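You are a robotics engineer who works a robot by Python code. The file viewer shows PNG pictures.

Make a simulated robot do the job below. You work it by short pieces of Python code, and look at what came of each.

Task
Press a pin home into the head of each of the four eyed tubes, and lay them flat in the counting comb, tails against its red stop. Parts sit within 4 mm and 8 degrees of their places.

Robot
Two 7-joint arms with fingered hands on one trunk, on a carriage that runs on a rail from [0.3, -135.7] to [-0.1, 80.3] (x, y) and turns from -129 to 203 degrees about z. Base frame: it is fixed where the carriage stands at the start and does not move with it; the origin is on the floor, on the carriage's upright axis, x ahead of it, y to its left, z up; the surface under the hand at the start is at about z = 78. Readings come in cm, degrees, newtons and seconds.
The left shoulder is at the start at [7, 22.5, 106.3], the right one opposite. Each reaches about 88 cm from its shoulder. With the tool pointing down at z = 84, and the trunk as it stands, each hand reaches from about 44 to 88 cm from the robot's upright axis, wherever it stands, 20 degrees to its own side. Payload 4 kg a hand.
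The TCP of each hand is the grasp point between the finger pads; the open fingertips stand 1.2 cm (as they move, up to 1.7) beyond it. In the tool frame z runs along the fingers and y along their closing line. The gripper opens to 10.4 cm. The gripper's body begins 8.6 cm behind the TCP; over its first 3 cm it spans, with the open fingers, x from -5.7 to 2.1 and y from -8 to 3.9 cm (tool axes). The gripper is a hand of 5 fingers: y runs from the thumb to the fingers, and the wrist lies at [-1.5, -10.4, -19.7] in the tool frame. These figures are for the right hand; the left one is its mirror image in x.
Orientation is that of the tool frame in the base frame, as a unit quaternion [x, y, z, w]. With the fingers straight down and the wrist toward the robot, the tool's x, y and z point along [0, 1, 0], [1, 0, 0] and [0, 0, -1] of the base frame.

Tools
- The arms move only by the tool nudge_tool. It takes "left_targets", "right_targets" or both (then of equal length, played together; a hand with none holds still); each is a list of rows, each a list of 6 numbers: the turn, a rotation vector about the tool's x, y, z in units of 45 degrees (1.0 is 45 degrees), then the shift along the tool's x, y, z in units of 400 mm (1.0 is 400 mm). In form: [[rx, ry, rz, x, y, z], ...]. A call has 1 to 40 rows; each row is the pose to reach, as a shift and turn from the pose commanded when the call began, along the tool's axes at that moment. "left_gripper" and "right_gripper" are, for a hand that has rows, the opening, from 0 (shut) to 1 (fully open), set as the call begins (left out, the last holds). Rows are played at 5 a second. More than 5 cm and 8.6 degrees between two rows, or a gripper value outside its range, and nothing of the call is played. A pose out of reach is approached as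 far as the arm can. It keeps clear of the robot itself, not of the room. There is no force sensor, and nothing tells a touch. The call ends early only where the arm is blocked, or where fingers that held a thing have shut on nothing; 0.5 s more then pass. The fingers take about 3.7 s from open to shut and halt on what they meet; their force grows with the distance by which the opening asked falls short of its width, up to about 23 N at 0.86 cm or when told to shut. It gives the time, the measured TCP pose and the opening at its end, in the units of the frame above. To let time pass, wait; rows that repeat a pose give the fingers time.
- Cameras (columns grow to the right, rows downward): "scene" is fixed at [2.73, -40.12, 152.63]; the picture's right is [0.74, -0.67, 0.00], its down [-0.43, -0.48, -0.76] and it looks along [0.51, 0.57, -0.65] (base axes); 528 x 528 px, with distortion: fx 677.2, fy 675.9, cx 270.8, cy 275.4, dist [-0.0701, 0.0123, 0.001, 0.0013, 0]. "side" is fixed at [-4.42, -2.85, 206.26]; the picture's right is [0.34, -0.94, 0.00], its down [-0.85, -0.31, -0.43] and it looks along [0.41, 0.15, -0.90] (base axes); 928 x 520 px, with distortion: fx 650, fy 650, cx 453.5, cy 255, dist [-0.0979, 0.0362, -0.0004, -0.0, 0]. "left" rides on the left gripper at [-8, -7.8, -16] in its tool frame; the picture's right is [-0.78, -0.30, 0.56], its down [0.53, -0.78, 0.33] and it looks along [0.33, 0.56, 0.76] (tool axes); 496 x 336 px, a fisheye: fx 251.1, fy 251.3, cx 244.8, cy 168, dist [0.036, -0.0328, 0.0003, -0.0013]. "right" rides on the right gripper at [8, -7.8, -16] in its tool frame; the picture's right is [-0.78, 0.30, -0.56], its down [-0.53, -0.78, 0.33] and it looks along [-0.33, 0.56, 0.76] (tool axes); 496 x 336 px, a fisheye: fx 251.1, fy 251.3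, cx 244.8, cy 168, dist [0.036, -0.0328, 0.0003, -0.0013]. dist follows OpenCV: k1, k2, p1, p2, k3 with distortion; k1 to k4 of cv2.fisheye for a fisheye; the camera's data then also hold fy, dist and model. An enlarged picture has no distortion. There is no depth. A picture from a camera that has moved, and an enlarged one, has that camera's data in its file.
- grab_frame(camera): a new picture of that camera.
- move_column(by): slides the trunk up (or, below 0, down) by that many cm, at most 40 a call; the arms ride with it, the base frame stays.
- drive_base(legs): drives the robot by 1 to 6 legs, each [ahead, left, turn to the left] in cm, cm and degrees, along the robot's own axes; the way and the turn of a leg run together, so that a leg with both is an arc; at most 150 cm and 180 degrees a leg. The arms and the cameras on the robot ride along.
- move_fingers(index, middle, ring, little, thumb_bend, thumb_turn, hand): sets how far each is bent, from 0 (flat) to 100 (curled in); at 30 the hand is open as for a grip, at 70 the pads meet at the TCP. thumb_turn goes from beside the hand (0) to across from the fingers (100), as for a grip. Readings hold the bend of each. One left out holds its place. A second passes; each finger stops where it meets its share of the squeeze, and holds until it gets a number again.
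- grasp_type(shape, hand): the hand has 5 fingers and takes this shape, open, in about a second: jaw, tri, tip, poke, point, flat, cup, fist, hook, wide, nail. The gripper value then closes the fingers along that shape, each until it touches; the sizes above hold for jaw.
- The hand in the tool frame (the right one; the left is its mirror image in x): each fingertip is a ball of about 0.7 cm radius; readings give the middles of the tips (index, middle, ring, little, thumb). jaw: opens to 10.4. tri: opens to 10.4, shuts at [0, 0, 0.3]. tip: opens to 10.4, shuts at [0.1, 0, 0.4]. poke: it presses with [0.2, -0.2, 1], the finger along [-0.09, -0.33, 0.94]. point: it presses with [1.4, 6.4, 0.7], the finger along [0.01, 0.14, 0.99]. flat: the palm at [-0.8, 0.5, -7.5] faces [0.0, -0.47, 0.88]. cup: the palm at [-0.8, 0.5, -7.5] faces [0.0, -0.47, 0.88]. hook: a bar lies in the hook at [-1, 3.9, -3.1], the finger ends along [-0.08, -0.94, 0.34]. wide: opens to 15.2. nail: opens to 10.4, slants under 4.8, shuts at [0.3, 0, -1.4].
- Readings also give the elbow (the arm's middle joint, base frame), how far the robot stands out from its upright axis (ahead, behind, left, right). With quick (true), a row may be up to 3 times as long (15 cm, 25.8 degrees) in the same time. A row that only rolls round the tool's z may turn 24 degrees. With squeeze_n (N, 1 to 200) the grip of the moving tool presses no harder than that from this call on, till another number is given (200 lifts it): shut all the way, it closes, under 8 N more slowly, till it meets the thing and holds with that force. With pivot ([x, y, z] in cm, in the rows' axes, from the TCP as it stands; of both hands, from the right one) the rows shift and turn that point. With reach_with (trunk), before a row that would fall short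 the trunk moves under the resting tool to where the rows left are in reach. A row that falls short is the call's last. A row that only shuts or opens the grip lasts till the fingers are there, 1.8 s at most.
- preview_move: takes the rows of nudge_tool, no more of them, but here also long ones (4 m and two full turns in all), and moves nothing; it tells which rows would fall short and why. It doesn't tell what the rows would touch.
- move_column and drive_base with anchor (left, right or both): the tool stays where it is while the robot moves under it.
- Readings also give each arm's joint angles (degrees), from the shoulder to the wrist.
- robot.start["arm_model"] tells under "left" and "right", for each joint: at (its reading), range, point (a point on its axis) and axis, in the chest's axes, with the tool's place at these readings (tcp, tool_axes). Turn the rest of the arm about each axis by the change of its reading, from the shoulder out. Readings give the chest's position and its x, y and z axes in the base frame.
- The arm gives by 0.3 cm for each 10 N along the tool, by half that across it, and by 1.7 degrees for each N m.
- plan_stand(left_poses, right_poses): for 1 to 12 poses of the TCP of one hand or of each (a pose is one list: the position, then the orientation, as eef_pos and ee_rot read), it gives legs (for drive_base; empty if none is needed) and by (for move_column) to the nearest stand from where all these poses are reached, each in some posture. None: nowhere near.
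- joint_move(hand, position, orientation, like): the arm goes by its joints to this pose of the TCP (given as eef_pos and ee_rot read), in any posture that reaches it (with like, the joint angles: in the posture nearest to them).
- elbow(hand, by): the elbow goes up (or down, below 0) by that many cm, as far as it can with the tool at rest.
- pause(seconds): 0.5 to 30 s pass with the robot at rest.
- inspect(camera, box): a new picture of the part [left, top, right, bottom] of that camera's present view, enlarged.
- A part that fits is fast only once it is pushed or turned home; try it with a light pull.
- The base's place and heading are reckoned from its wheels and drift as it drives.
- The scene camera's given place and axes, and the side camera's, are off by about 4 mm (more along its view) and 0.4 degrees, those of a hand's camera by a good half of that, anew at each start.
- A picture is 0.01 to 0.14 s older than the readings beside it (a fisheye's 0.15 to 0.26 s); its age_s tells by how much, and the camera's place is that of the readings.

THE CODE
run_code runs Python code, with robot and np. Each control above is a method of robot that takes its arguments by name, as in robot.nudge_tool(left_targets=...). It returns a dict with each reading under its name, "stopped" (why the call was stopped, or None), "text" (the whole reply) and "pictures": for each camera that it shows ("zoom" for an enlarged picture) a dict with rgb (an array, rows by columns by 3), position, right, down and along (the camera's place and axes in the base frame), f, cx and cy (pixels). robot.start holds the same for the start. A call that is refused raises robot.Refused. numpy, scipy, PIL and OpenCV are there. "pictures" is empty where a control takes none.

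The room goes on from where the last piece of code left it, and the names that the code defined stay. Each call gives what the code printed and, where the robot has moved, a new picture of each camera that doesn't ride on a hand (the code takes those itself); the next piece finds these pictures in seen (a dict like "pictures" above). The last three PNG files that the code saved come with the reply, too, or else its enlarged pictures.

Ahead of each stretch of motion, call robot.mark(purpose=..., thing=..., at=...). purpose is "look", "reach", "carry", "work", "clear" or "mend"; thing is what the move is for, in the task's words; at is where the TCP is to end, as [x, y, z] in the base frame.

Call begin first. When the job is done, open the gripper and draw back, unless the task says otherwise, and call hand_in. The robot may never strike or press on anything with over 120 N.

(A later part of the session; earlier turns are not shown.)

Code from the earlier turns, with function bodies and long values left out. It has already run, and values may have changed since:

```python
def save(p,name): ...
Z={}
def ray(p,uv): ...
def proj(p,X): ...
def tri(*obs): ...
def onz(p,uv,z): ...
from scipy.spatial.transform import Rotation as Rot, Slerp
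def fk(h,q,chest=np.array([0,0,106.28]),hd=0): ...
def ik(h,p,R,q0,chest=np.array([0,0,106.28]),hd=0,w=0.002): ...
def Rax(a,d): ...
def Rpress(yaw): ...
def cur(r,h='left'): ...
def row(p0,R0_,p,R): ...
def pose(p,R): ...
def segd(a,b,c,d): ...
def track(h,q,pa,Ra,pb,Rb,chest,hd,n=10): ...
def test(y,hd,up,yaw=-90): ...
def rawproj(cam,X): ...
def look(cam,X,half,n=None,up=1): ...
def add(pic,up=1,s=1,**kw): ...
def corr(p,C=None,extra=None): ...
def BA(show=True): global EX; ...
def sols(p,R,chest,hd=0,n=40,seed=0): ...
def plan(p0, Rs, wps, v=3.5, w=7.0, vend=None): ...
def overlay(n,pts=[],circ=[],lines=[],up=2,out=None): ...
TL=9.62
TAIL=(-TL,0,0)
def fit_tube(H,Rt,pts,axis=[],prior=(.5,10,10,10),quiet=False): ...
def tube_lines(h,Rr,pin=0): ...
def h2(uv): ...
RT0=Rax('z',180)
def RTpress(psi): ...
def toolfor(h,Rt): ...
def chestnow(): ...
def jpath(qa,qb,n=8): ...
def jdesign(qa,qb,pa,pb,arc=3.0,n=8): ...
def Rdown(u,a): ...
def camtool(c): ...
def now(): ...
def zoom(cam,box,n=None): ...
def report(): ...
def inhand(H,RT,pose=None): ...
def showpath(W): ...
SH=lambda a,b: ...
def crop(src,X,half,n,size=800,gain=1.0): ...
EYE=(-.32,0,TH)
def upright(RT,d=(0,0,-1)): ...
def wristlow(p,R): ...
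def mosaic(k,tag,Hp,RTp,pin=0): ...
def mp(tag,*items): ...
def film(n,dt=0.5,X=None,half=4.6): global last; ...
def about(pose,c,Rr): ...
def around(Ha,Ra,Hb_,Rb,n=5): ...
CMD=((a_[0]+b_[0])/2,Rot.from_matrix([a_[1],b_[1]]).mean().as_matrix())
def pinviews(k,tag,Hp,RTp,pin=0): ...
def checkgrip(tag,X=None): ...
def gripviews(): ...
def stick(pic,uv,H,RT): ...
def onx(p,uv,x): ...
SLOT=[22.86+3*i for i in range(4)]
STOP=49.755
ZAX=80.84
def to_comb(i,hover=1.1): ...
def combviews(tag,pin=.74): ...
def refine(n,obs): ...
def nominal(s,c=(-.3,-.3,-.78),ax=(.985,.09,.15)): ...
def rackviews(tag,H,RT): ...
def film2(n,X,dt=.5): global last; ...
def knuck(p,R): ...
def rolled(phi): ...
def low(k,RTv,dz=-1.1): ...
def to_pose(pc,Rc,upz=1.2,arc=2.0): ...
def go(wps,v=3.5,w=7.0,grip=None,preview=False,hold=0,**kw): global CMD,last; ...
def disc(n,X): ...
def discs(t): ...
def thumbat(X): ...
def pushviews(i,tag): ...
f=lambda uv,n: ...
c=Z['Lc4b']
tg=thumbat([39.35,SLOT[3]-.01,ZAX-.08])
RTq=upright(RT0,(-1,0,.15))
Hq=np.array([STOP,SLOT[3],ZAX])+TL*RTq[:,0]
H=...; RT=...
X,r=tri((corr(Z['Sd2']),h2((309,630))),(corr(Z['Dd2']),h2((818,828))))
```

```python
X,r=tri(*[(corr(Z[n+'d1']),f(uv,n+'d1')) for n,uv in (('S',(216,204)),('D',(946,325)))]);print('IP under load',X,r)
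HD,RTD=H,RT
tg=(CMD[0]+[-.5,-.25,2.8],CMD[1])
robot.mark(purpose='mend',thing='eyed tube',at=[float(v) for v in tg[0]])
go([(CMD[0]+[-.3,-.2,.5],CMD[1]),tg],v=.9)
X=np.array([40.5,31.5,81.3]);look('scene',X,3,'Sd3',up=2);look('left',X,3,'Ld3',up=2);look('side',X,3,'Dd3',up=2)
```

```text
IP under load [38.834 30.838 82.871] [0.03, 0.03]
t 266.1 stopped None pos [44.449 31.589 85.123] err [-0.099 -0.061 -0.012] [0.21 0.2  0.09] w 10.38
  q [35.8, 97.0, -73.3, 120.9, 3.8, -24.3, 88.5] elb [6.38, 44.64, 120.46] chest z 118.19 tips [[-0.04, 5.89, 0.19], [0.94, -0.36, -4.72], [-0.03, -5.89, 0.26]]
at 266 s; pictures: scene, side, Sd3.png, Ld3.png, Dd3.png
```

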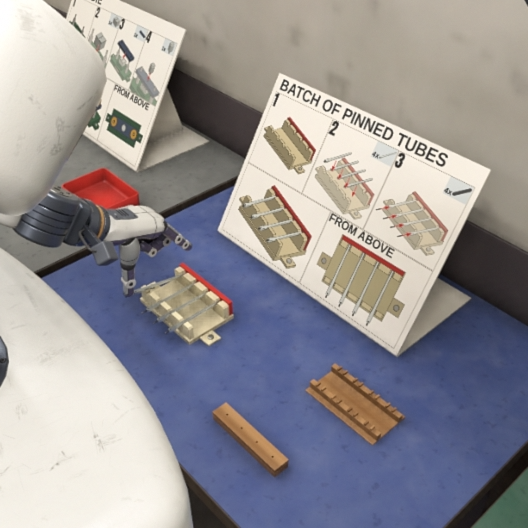

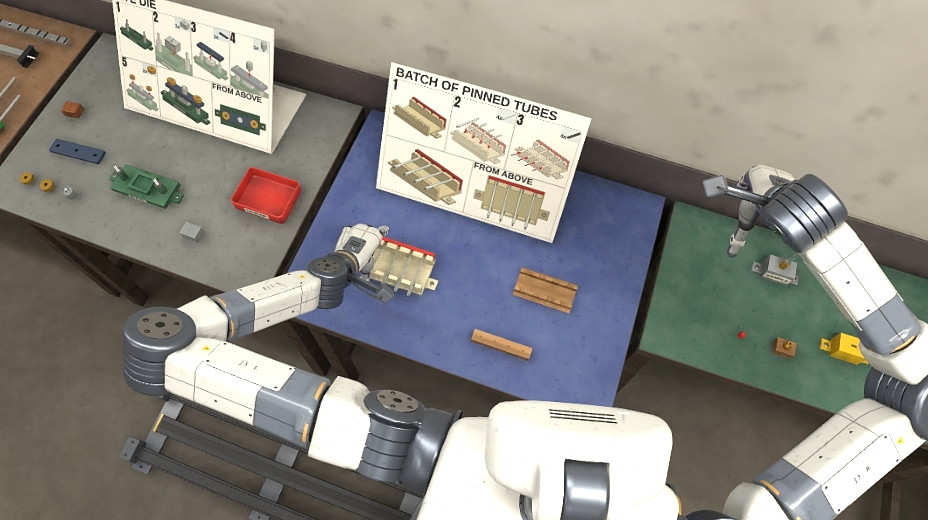

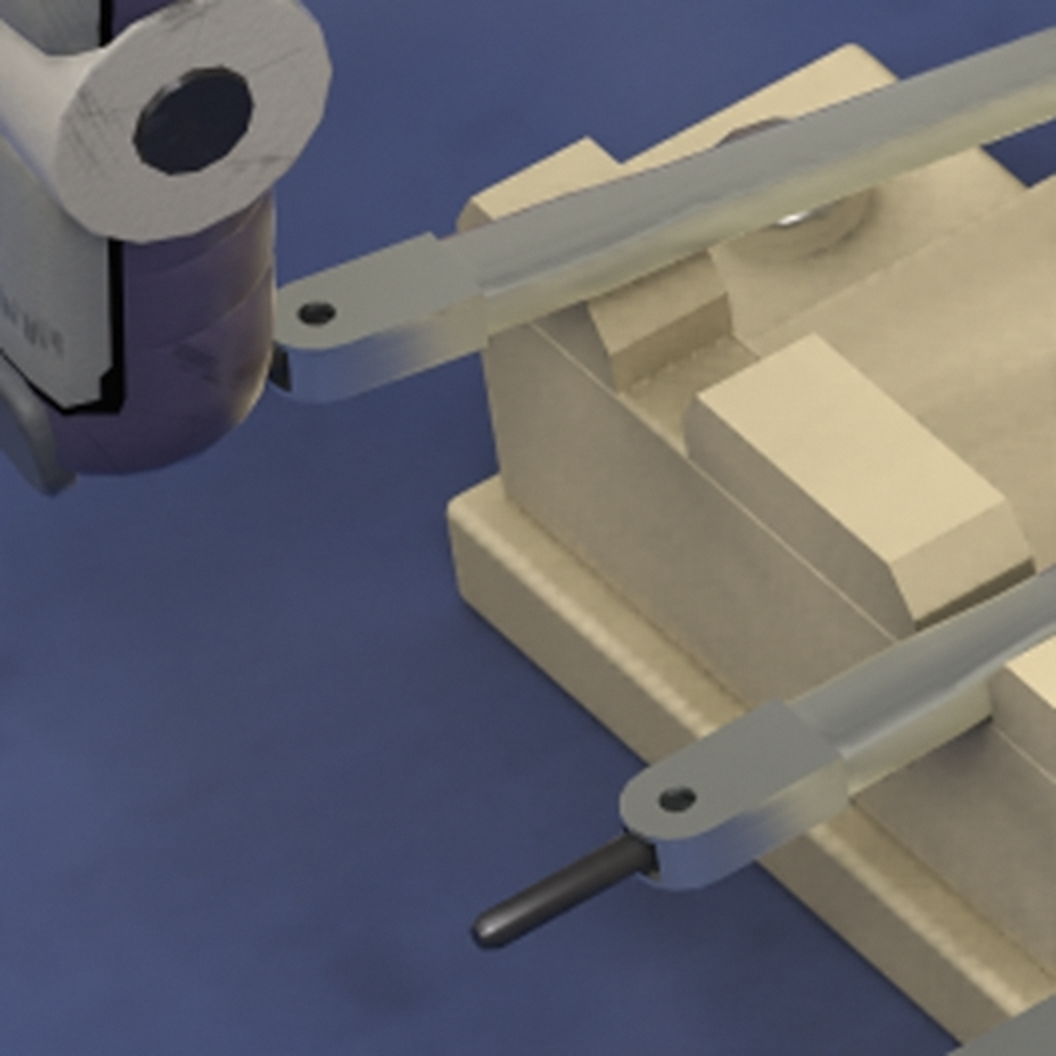

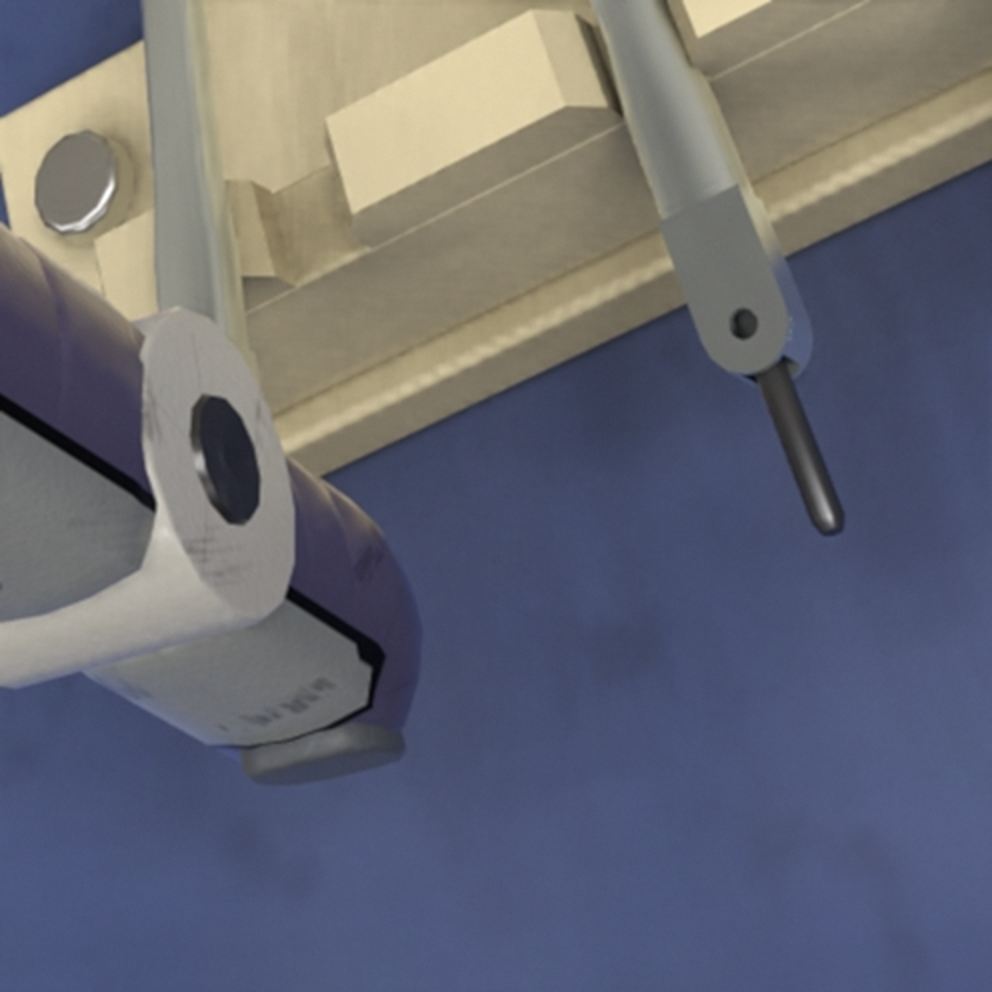

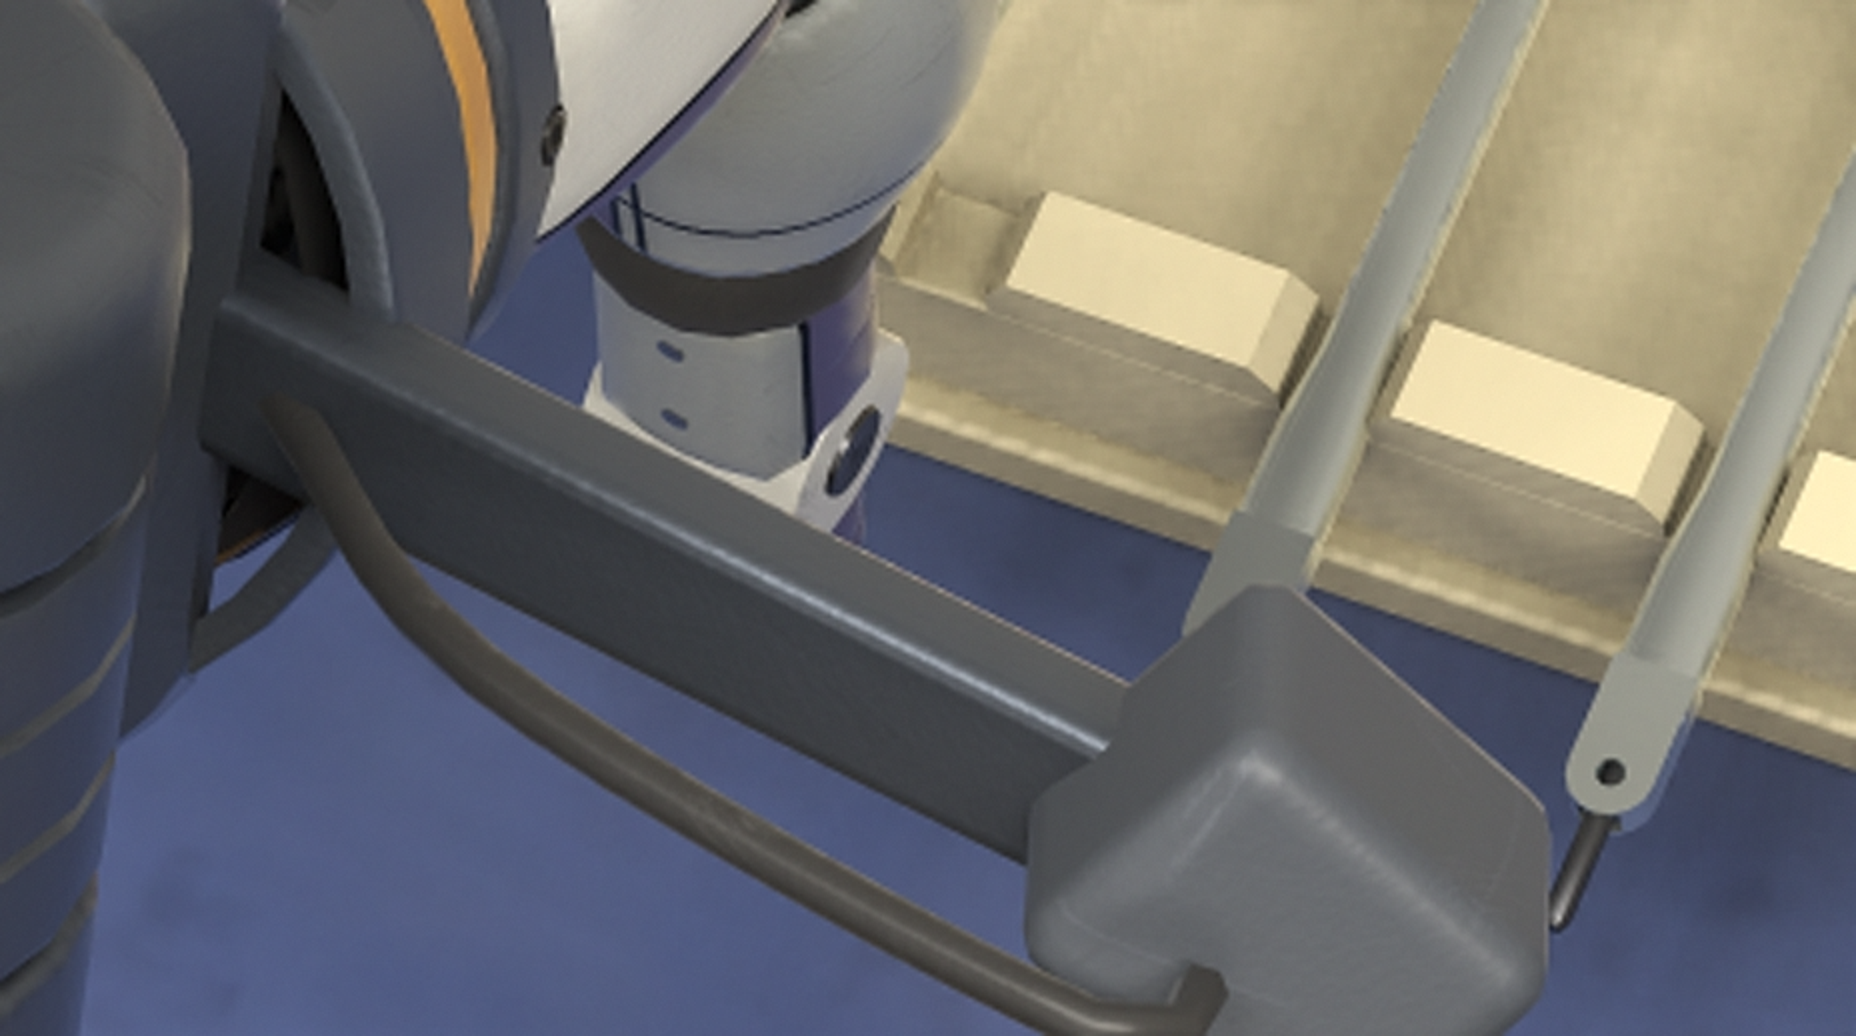

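```python
HD,RTD=fit_tube(HD,RTD,[(EYE,'Sd3',h2((316,313)),1.2),(SH(-1,1),'Sd3',h2((430,233)),1.5),(TAIL,'Dd2',h2((1107,104)),2.5),(TAIL,'Ld2',h2((447,170)),3)],axis=[('Dd2',h2((905,432)),1.5),('Dd2',h2((1010,262)),1.5),('Ld2',h2((477,680)),3),('Sd2',h2((1050,288)),2)],prior=(1,2,10,10))
RTD=upright(RT0,RTD[:,0]+[0,0,-.008])
HT,RTT=nominal(5.2,c=(-.3,-.3,-.80),ax=(.985,.09,.09))
pg,Rg=toolfor(HD,RTD);knuck(pg,Rg)
Rh=Slerp([0,1],Rot.from_matrix([CMD[1],Rg]))(.5).as_matrix()
W=[((CMD[0]+pg)/2+[0,0,1.6],Rh),(pg+[0,0,2.6],Rg),(pg+[0,0,.9],Rg)]
go(W,v=.8,w=6,preview=True)
robot.mark(purpose='mend',thing='eyed tube',at=[float(v) for v in pg])
go(W,v=.8,w=6,grip=.135,hold=2)
X=np.array([40.2,32.5,81.5]);look('scene',X,1.8,'Sd4h',up=2);rackviews('d4',HD,RTD)
```

```text
res [ 0.2 -0.2 -0.1  0.5  0.3  0.   0.5  0.4  0.1 -0.1  0.3  0.5] sd [0.04 0.08 0.07 1.85 0.48 0.58]
mouth [40.197 32.763 81.624] axis [-0.991  0.094  0.092] top [0.096 0.04  0.995] tail [49.733 31.858 80.736]
iDIP [46.21 34.77 81.03] [44.85 34.72 81.32]
iPIP [46.66 36.43 82.82] [45.14 36.36 83.11]
mPIP [45.28 35.04 82.67] [43.74 34.97 82.99]
rPIP [43.65 34.57 83.39] [42.19 34.37 83.75]
lPIP [42.12 33.57 84.82] [40.76 33.36 85.13]
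tIP [46.08 29.67 81.65] [44.38 29.85 81.96]
20 every row is in reach
left fingertips at the last pose, as now bent (base frame): [[44.9, 38.5, 81.1], [44.8, 32.1, 86.1], [43.4, 31.8, 87.3], [42.4, 31.7, 88.0], [44.9, 26.7, 81.1]]
t 270.6 stopped None pos [45.004 32.564 81.317] err [ 0.083 -0.014 -0.035] [ 0.16 -0.21  0.11] w 1.33
  q [48.8, 62.1, -66.9, 101.5, 44.1, -109.4, 121.8] elb [20.62, 39.53, 107.16] chest z 118.19 tips [[-0.23, 1.4, -1.32], [0.94, -0.36, -4.72], [-0.19, -1.57, -1.52]]
at 271 s; pictures: scene, side, Sd4h.png, Sd4.png, Ld4.png
```

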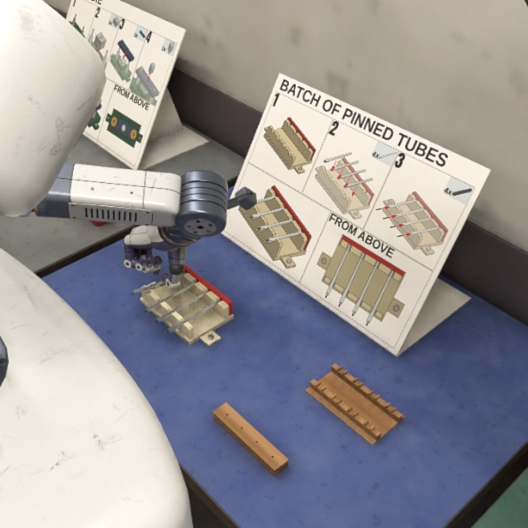

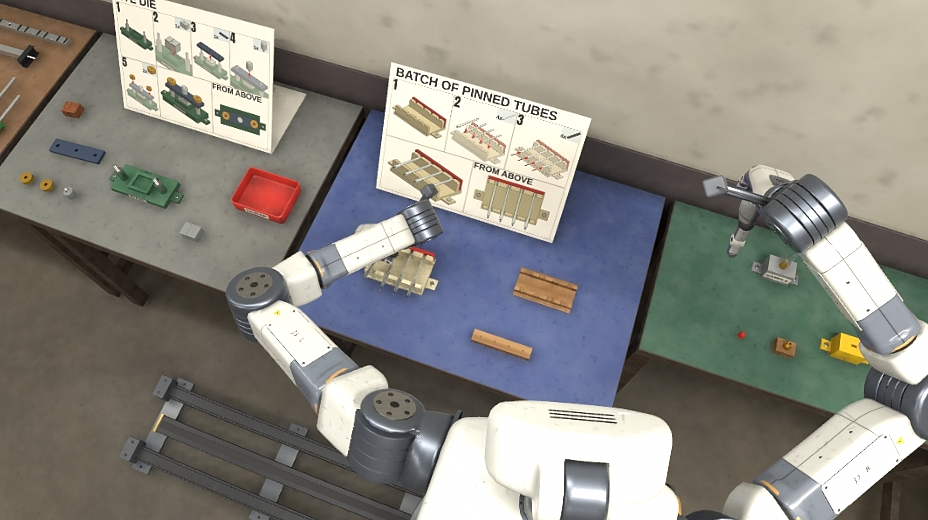

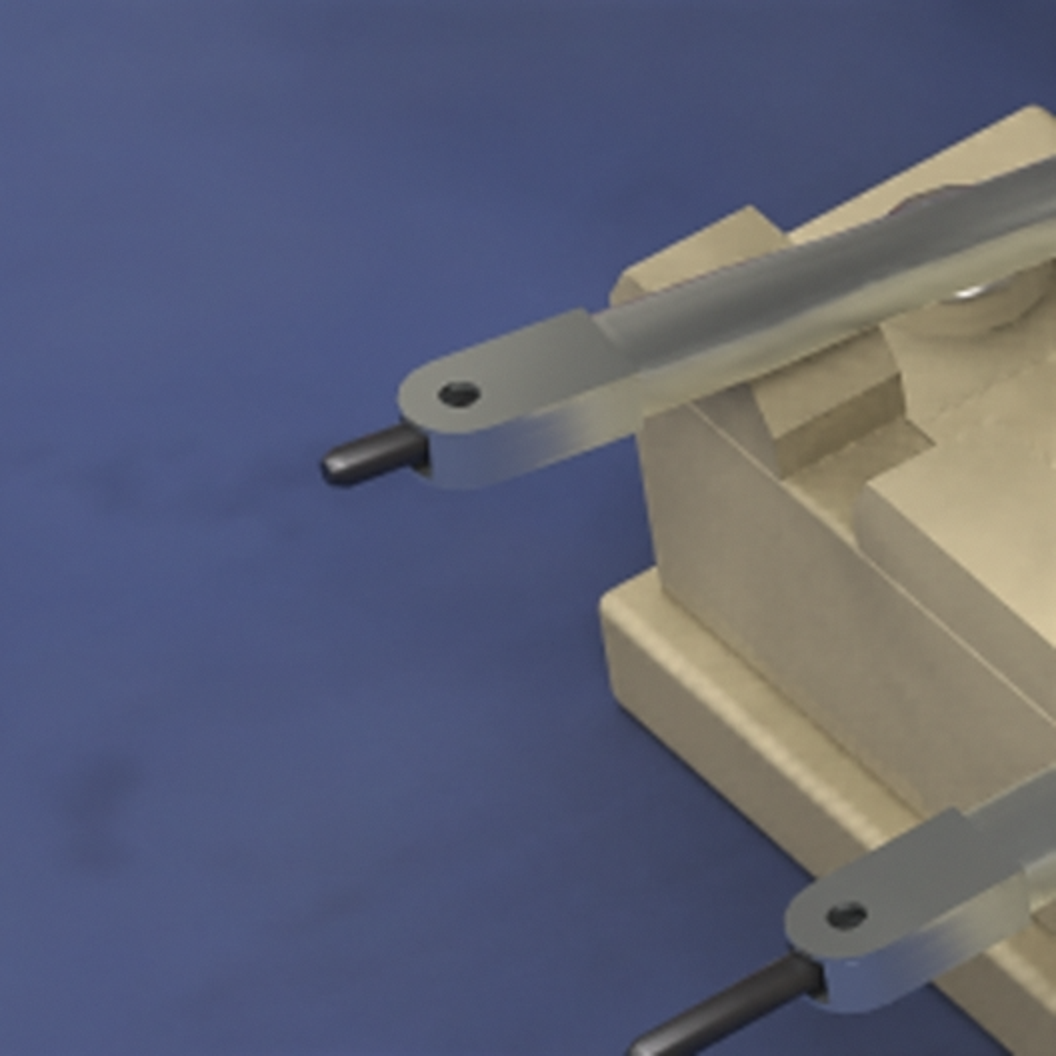

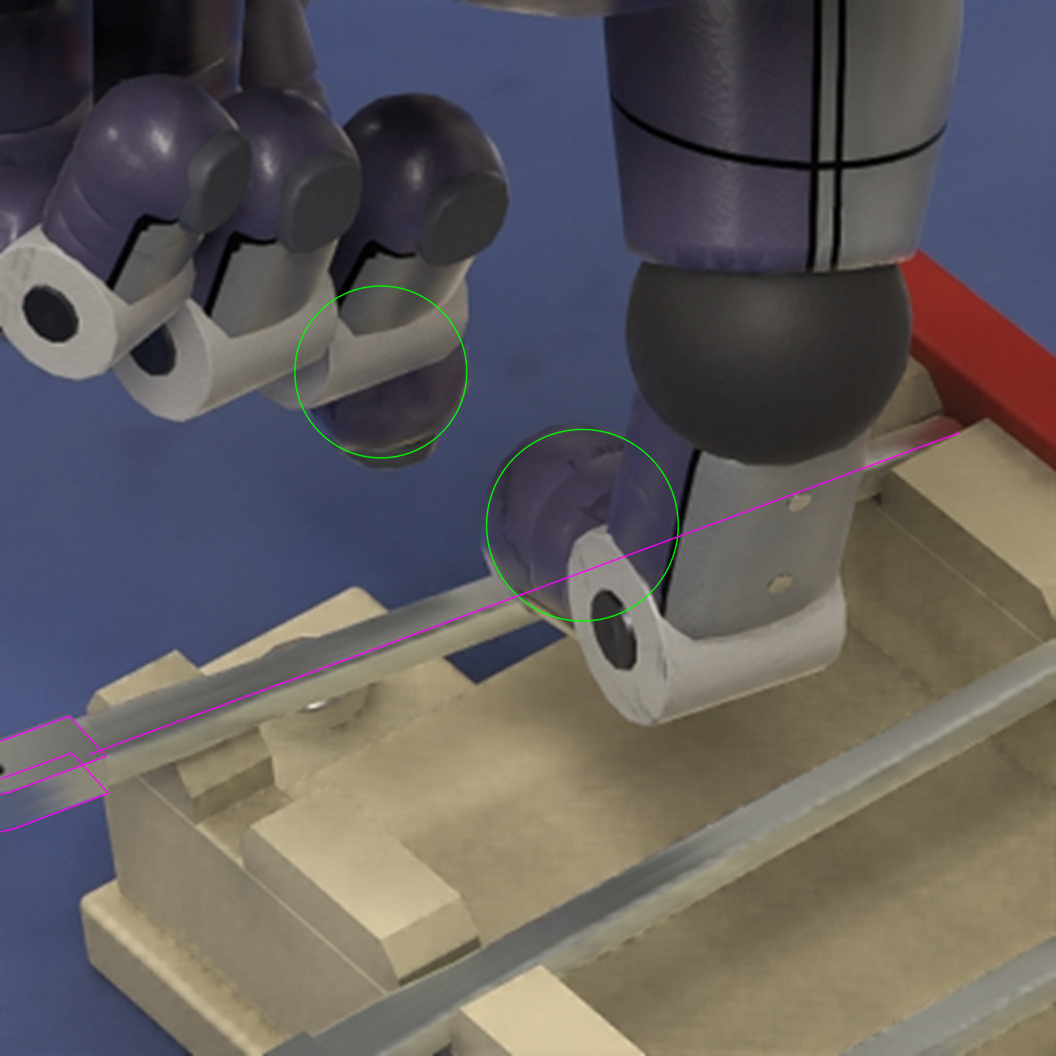

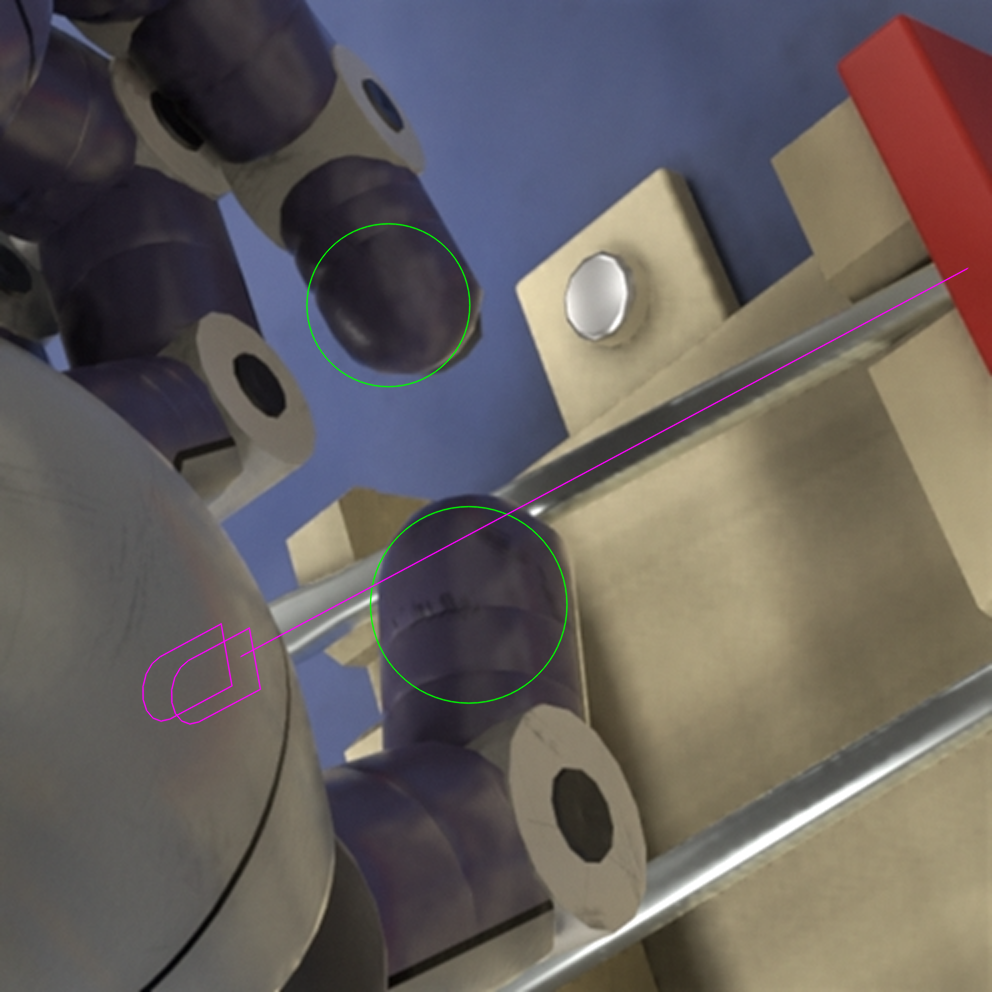

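```python
print('stick',stick('Sd4h',h2((328,471)),HD,RTD))
robot.mark(purpose='mend',thing='eyed tube',at=[float(v) for v in pg])
go([(pg,Rg)],v=.5); go([CMD],grip=0,squeeze_n=5);Hp,RTp=combviews('d5')
```

```text
stick (np.float64(0.455), np.float64(0.7646540103846486))
t 271.4 stopped None pos [44.97  32.624 80.444] err [ 0.049  0.046 -0.007] [ 0.07 -0.1   0.1 ] w 1.33
  q [48.0, 61.6, -67.2, 100.7, 43.4, -108.5, 122.0] elb [20.62, 39.61, 106.75] chest z 118.19 tips [[-0.23, 1.4, -1.32], [0.94, -0.36, -4.72], [-0.19, -1.57, -1.52]]
t 273.1 stopped None pos [44.822 32.505 80.539] err [-0.099 -0.073  0.088] [ 0.12 -0.17  0.05] w 0.01
  q [48.0, 61.7, -67.1, 100.7, 43.5, -108.5, 122.0] elb [20.62, 39.61, 106.75] chest z 118.19 tips [[-0.52, 0.42, -1.29], [0.9, -0.37, -5.32], [-0.36, -1.08, -1.47]]
at 273 s; pictures: scene, side, Sd5.png, Dd5.png, Ld5.png
```

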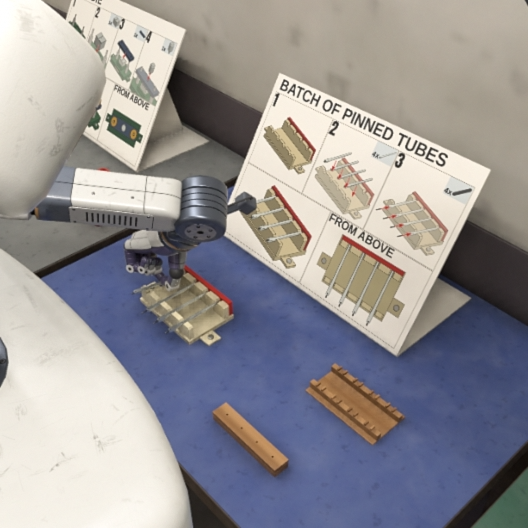

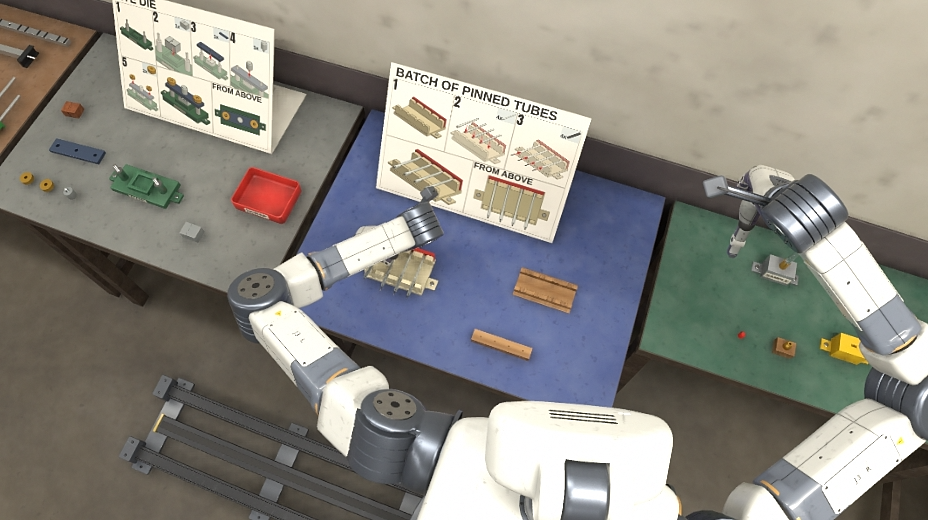

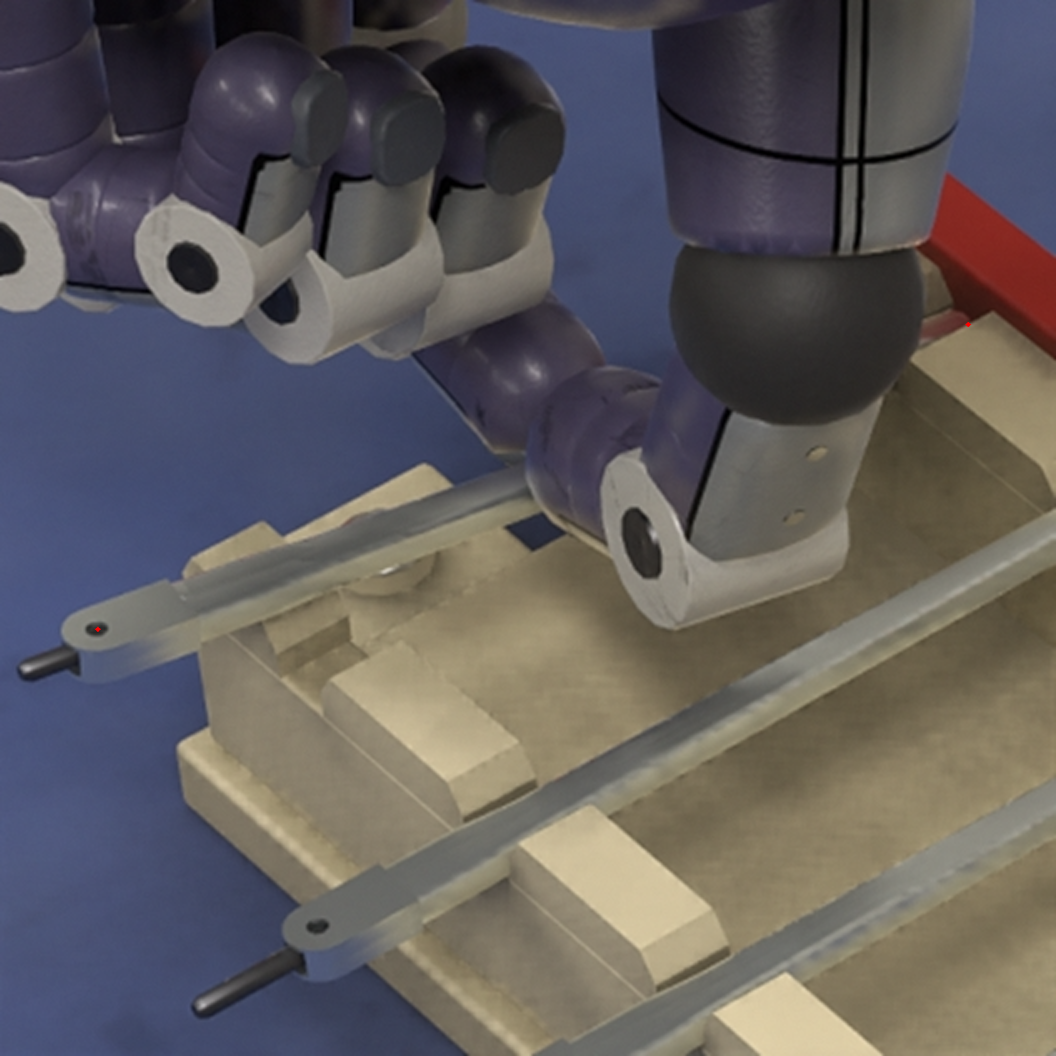

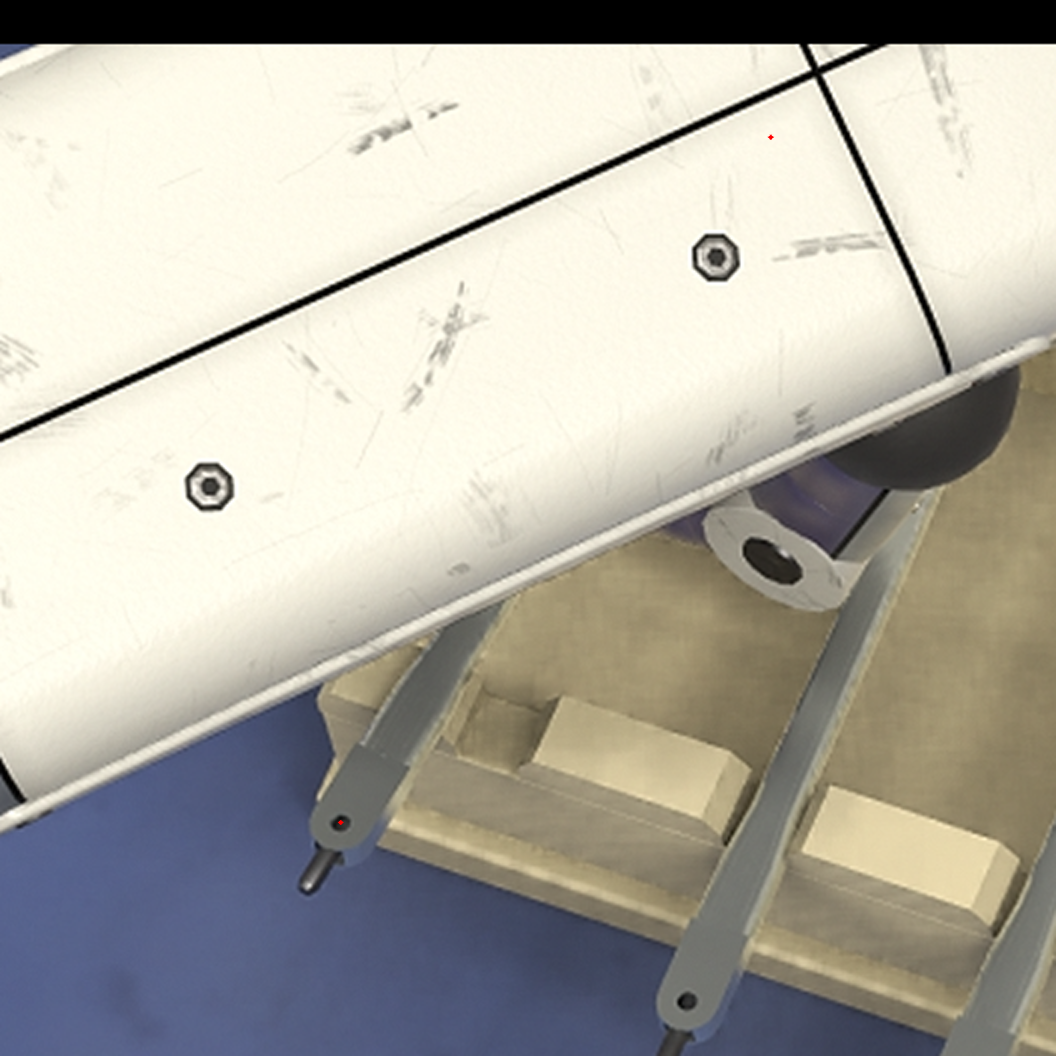

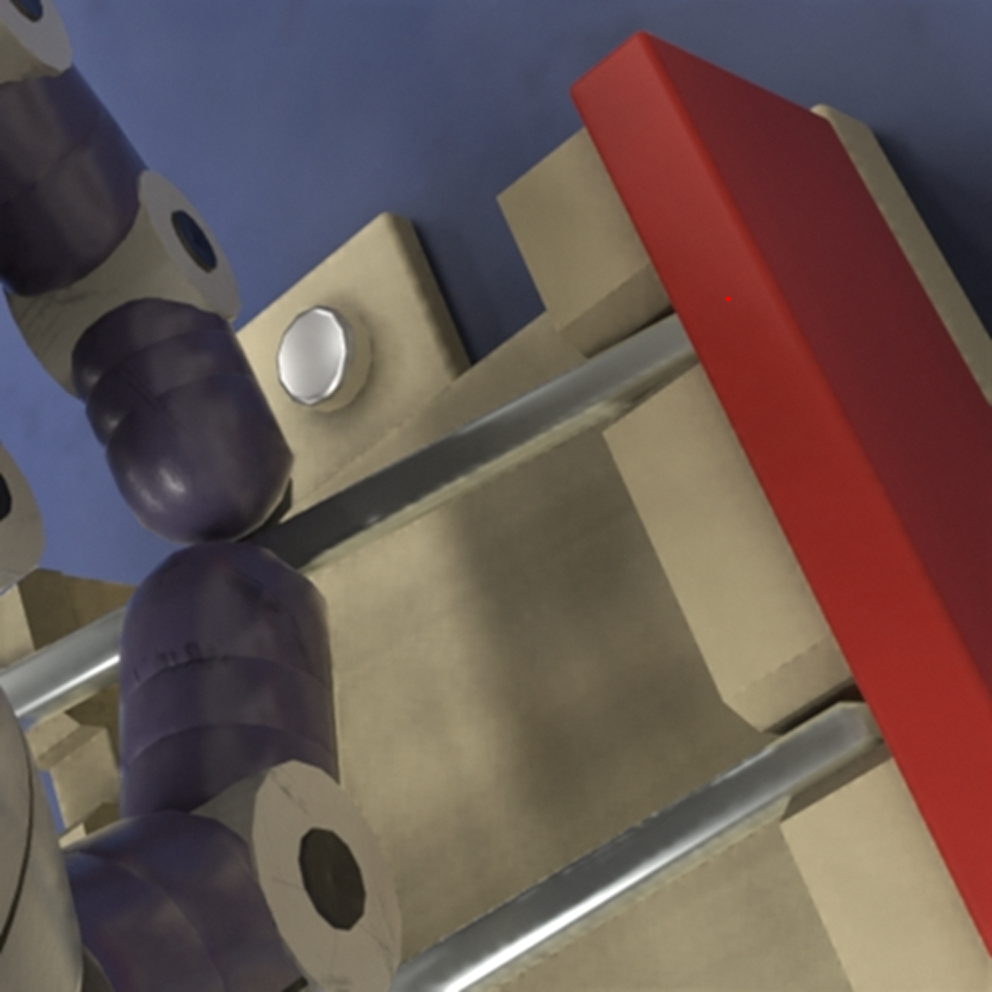

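```python
tl=np.array([STOP-.08,SLOT[3],ZAX])
def bytail(t,d): R_=upright(RT0,d);return toolfor(t+TL*R_[:,0],R_)
W=[bytail(tl+[0,0,.03],(-1,.07,.10)),bytail(tl+[0,0,.05],(-1,0,.085)),bytail(tl+[.04,0,.02],(-1,0,.001))]
robot.mark(purpose='mend',thing='eyed tube',at=[float(v) for v in W[-1][0]])
go(W,v=.4,w=2,hold=1);Hp,RTp=combviews('d6')
```

```text
t 275.1 stopped None pos [44.801 32.174 80.159] err [-0.096  0.049  0.063] [ 0.09 -0.15  0.2 ] w 0.01
  q [45.9, 61.8, -65.4, 102.1, 43.3, -108.2, 129.9] elb [19.92, 39.57, 106.62] chest z 118.19 tips [[-0.36, 0.56, -1.27], [0.87, -0.33, -5.65], [-0.22, -1.14, -1.55]]
at 275 s; pictures: scene, side, Sd6.png, Dd6.png, Ld6.png
```

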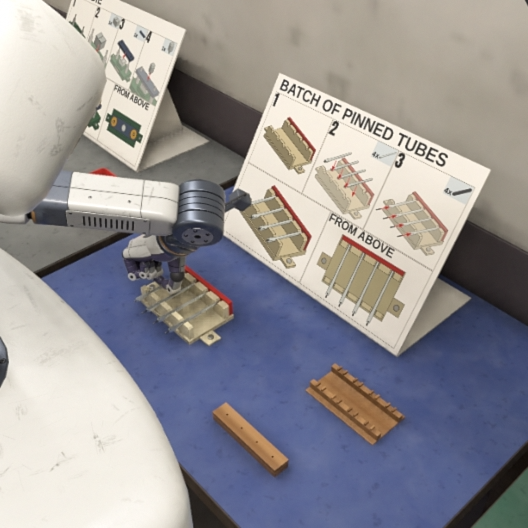

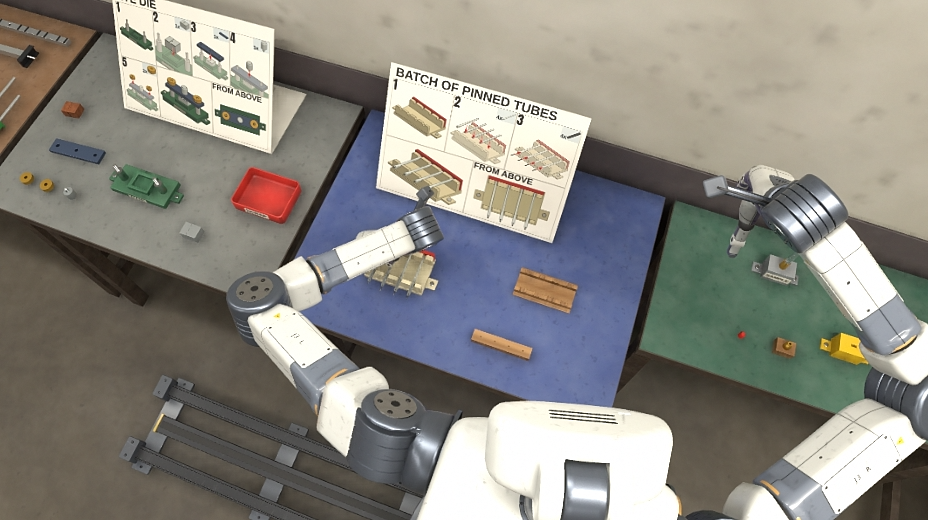

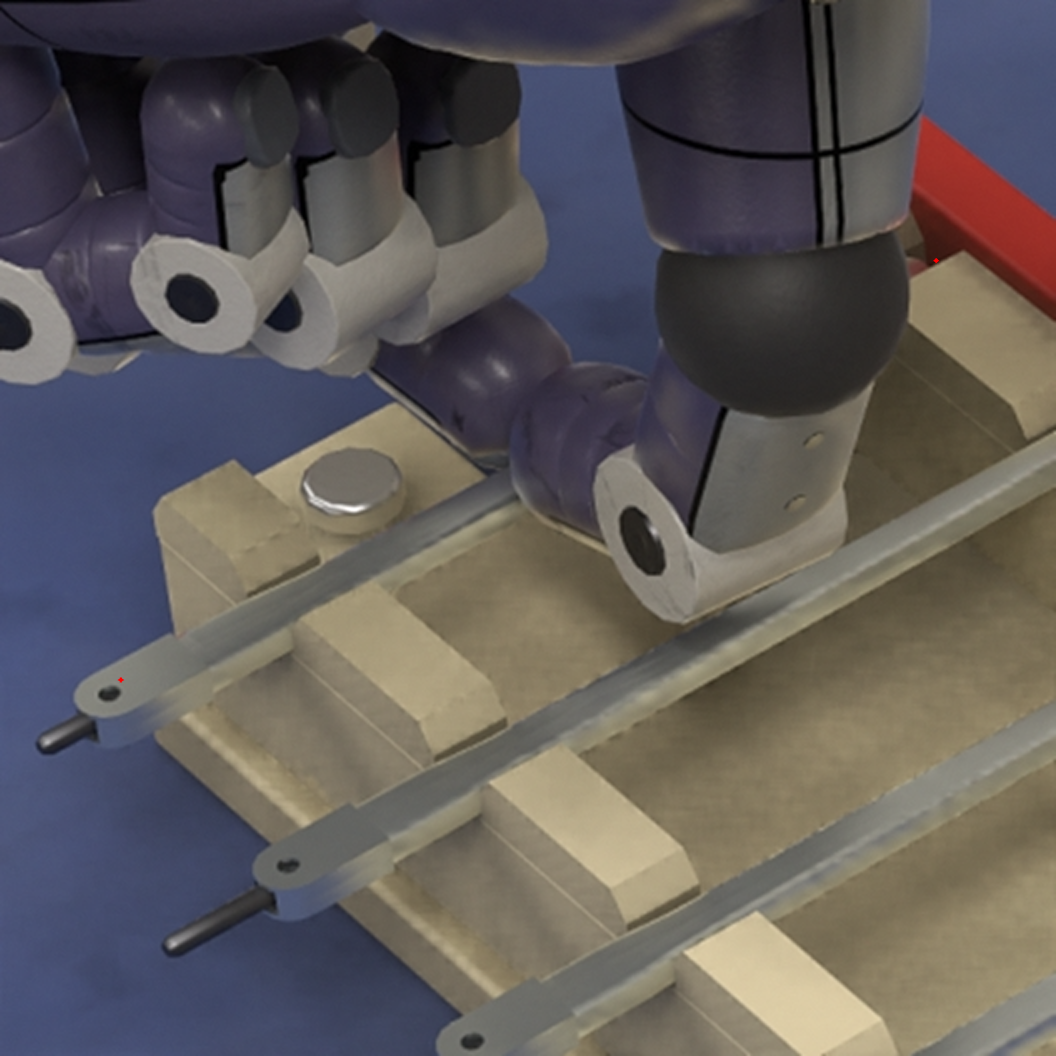

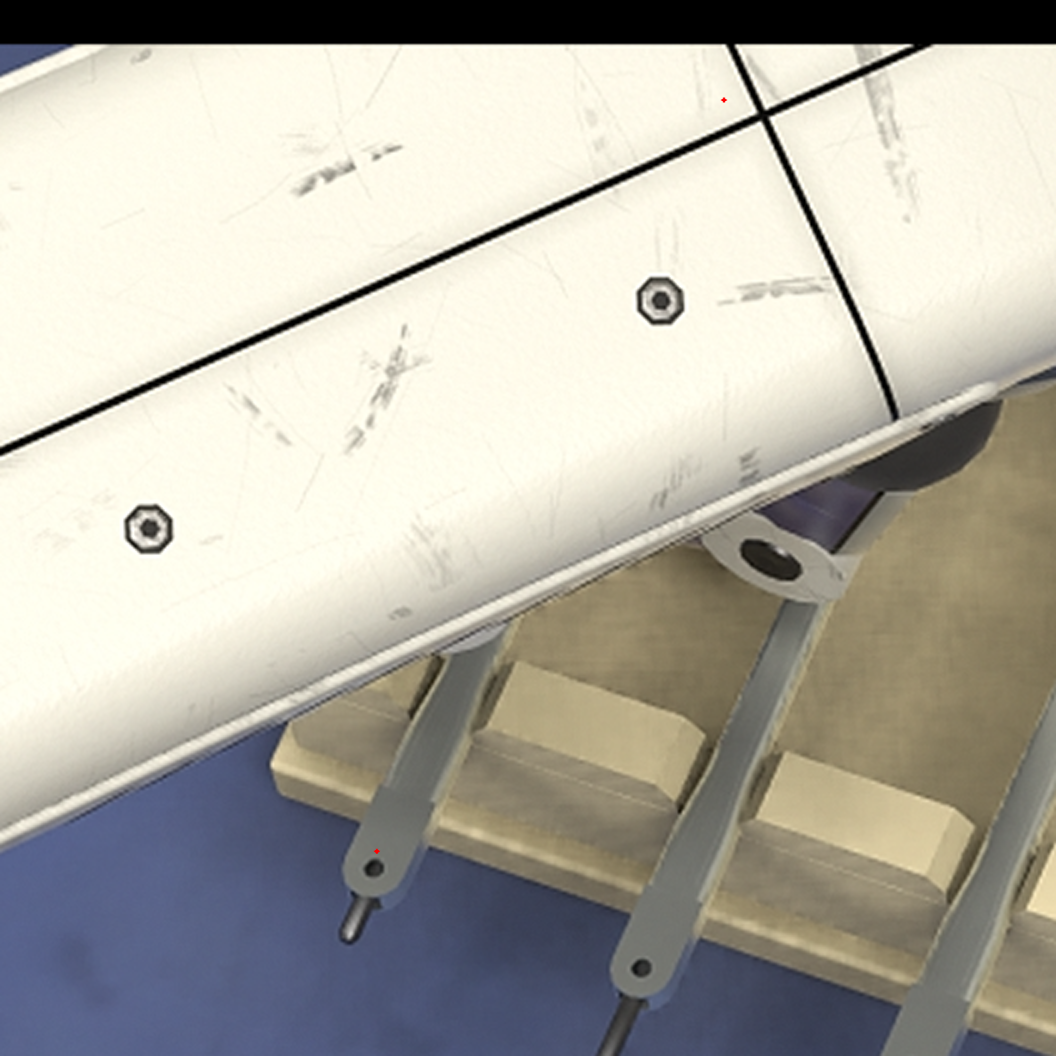

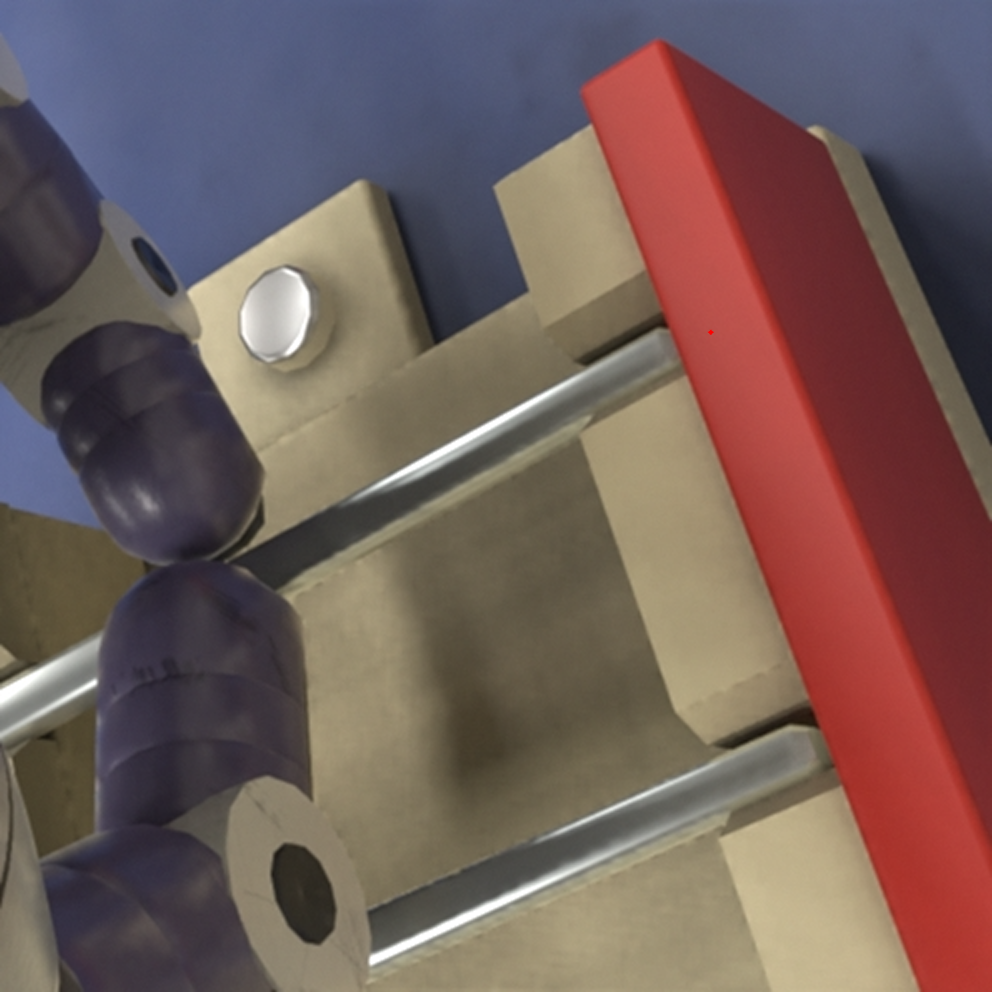

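```python
robot.mark(purpose='clear',thing='eyed tube',at=[float(v) for v in CMD[0]+[0,0,2.2]])
go([CMD],grip=0.135); go([(CMD[0]+[0,0,2.2],CMD[1])],v=1.1)
def RBof(a,yaw=0):
    th=np.radians(a);return Rax('z',yaw)@np.array([[0,1,0],[np.cos(th),0,np.sin(th)],[np.sin(th),0,-np.cos(th)]]).T
RB=RBof(6.5);TT=np.array([-.05,-3.65,.3])
pb,_=thumbat([38.1,SLOT[3],ZAX+.17+.55])
Rh=Slerp([0,1],Rot.from_matrix([CMD[1],RB]))(.5).as_matrix()
W=[((CMD[0]+pb)/2+[0,0,1.9],Rh),(pb+[0,0,1.6],RB),(pb,RB)]
go(W,v=.8,w=6,preview=True)
robot.mark(purpose='reach',thing='pin',at=[float(v) for v in pb])
go(W,v=.8,w=6,grip=.55,squeeze_n=200,hold=2);pushviews(3,'d7')
```

```text
t 276.5 stopped None pos [44.873 32.168 80.193] err [-0.024  0.043  0.098] [ 0.06 -0.1   0.24] w 1.43
  q [45.9, 61.8, -65.4, 102.0, 43.3, -108.1, 129.9] elb [19.92, 39.57, 106.62] chest z 118.19 tips [[-0.31, 1.46, -1.3], [0.94, -0.39, -4.87], [-0.19, -1.46, -1.49]]
t 277.9 stopped None pos [44.784 32.085 82.3  ] err [-0.113 -0.041  0.005] [ 0.09 -0.08  0.18] w 1.49
  q [47.2, 62.9, -64.1, 104.1, 44.6, -110.6, 129.2] elb [20.26, 40.0, 107.11] chest z 118.18 tips [[-0.36, 1.46, -1.44], [0.88, -0.42, -4.74], [-0.19, -1.46, -1.49]]
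20 every row is in reach
left fingertips at the last pose, as now bent (base frame): [[43.0, 31.6, 83.8], [40.8, 32.8, 86.8], [40.4, 34.4, 87.7], [40.2, 35.5, 88.3], [40.0, 31.7, 83.5]]
t 282.3 stopped None pos [41.701 31.898 82.11 ] err [ 0.009 -0.012 -0.161] [ 0.05 -0.11 -0.09] w 5.67
  q [33.7, 96.9, -73.8, 120.2, 15.2, -24.1, 77.9] elb [6.32, 44.55, 120.39] chest z 118.19 tips [[0.07, 3.62, -0.68], [0.9, -0.39, -4.73], [0.04, -3.58, -0.89]]
thumb [38.035 31.95  82.75 ] bend [52.0, 93.0, 95.0, 96.0, 38.0, 100.0]
at 282 s; pictures: scene, side, Pd7.png
```

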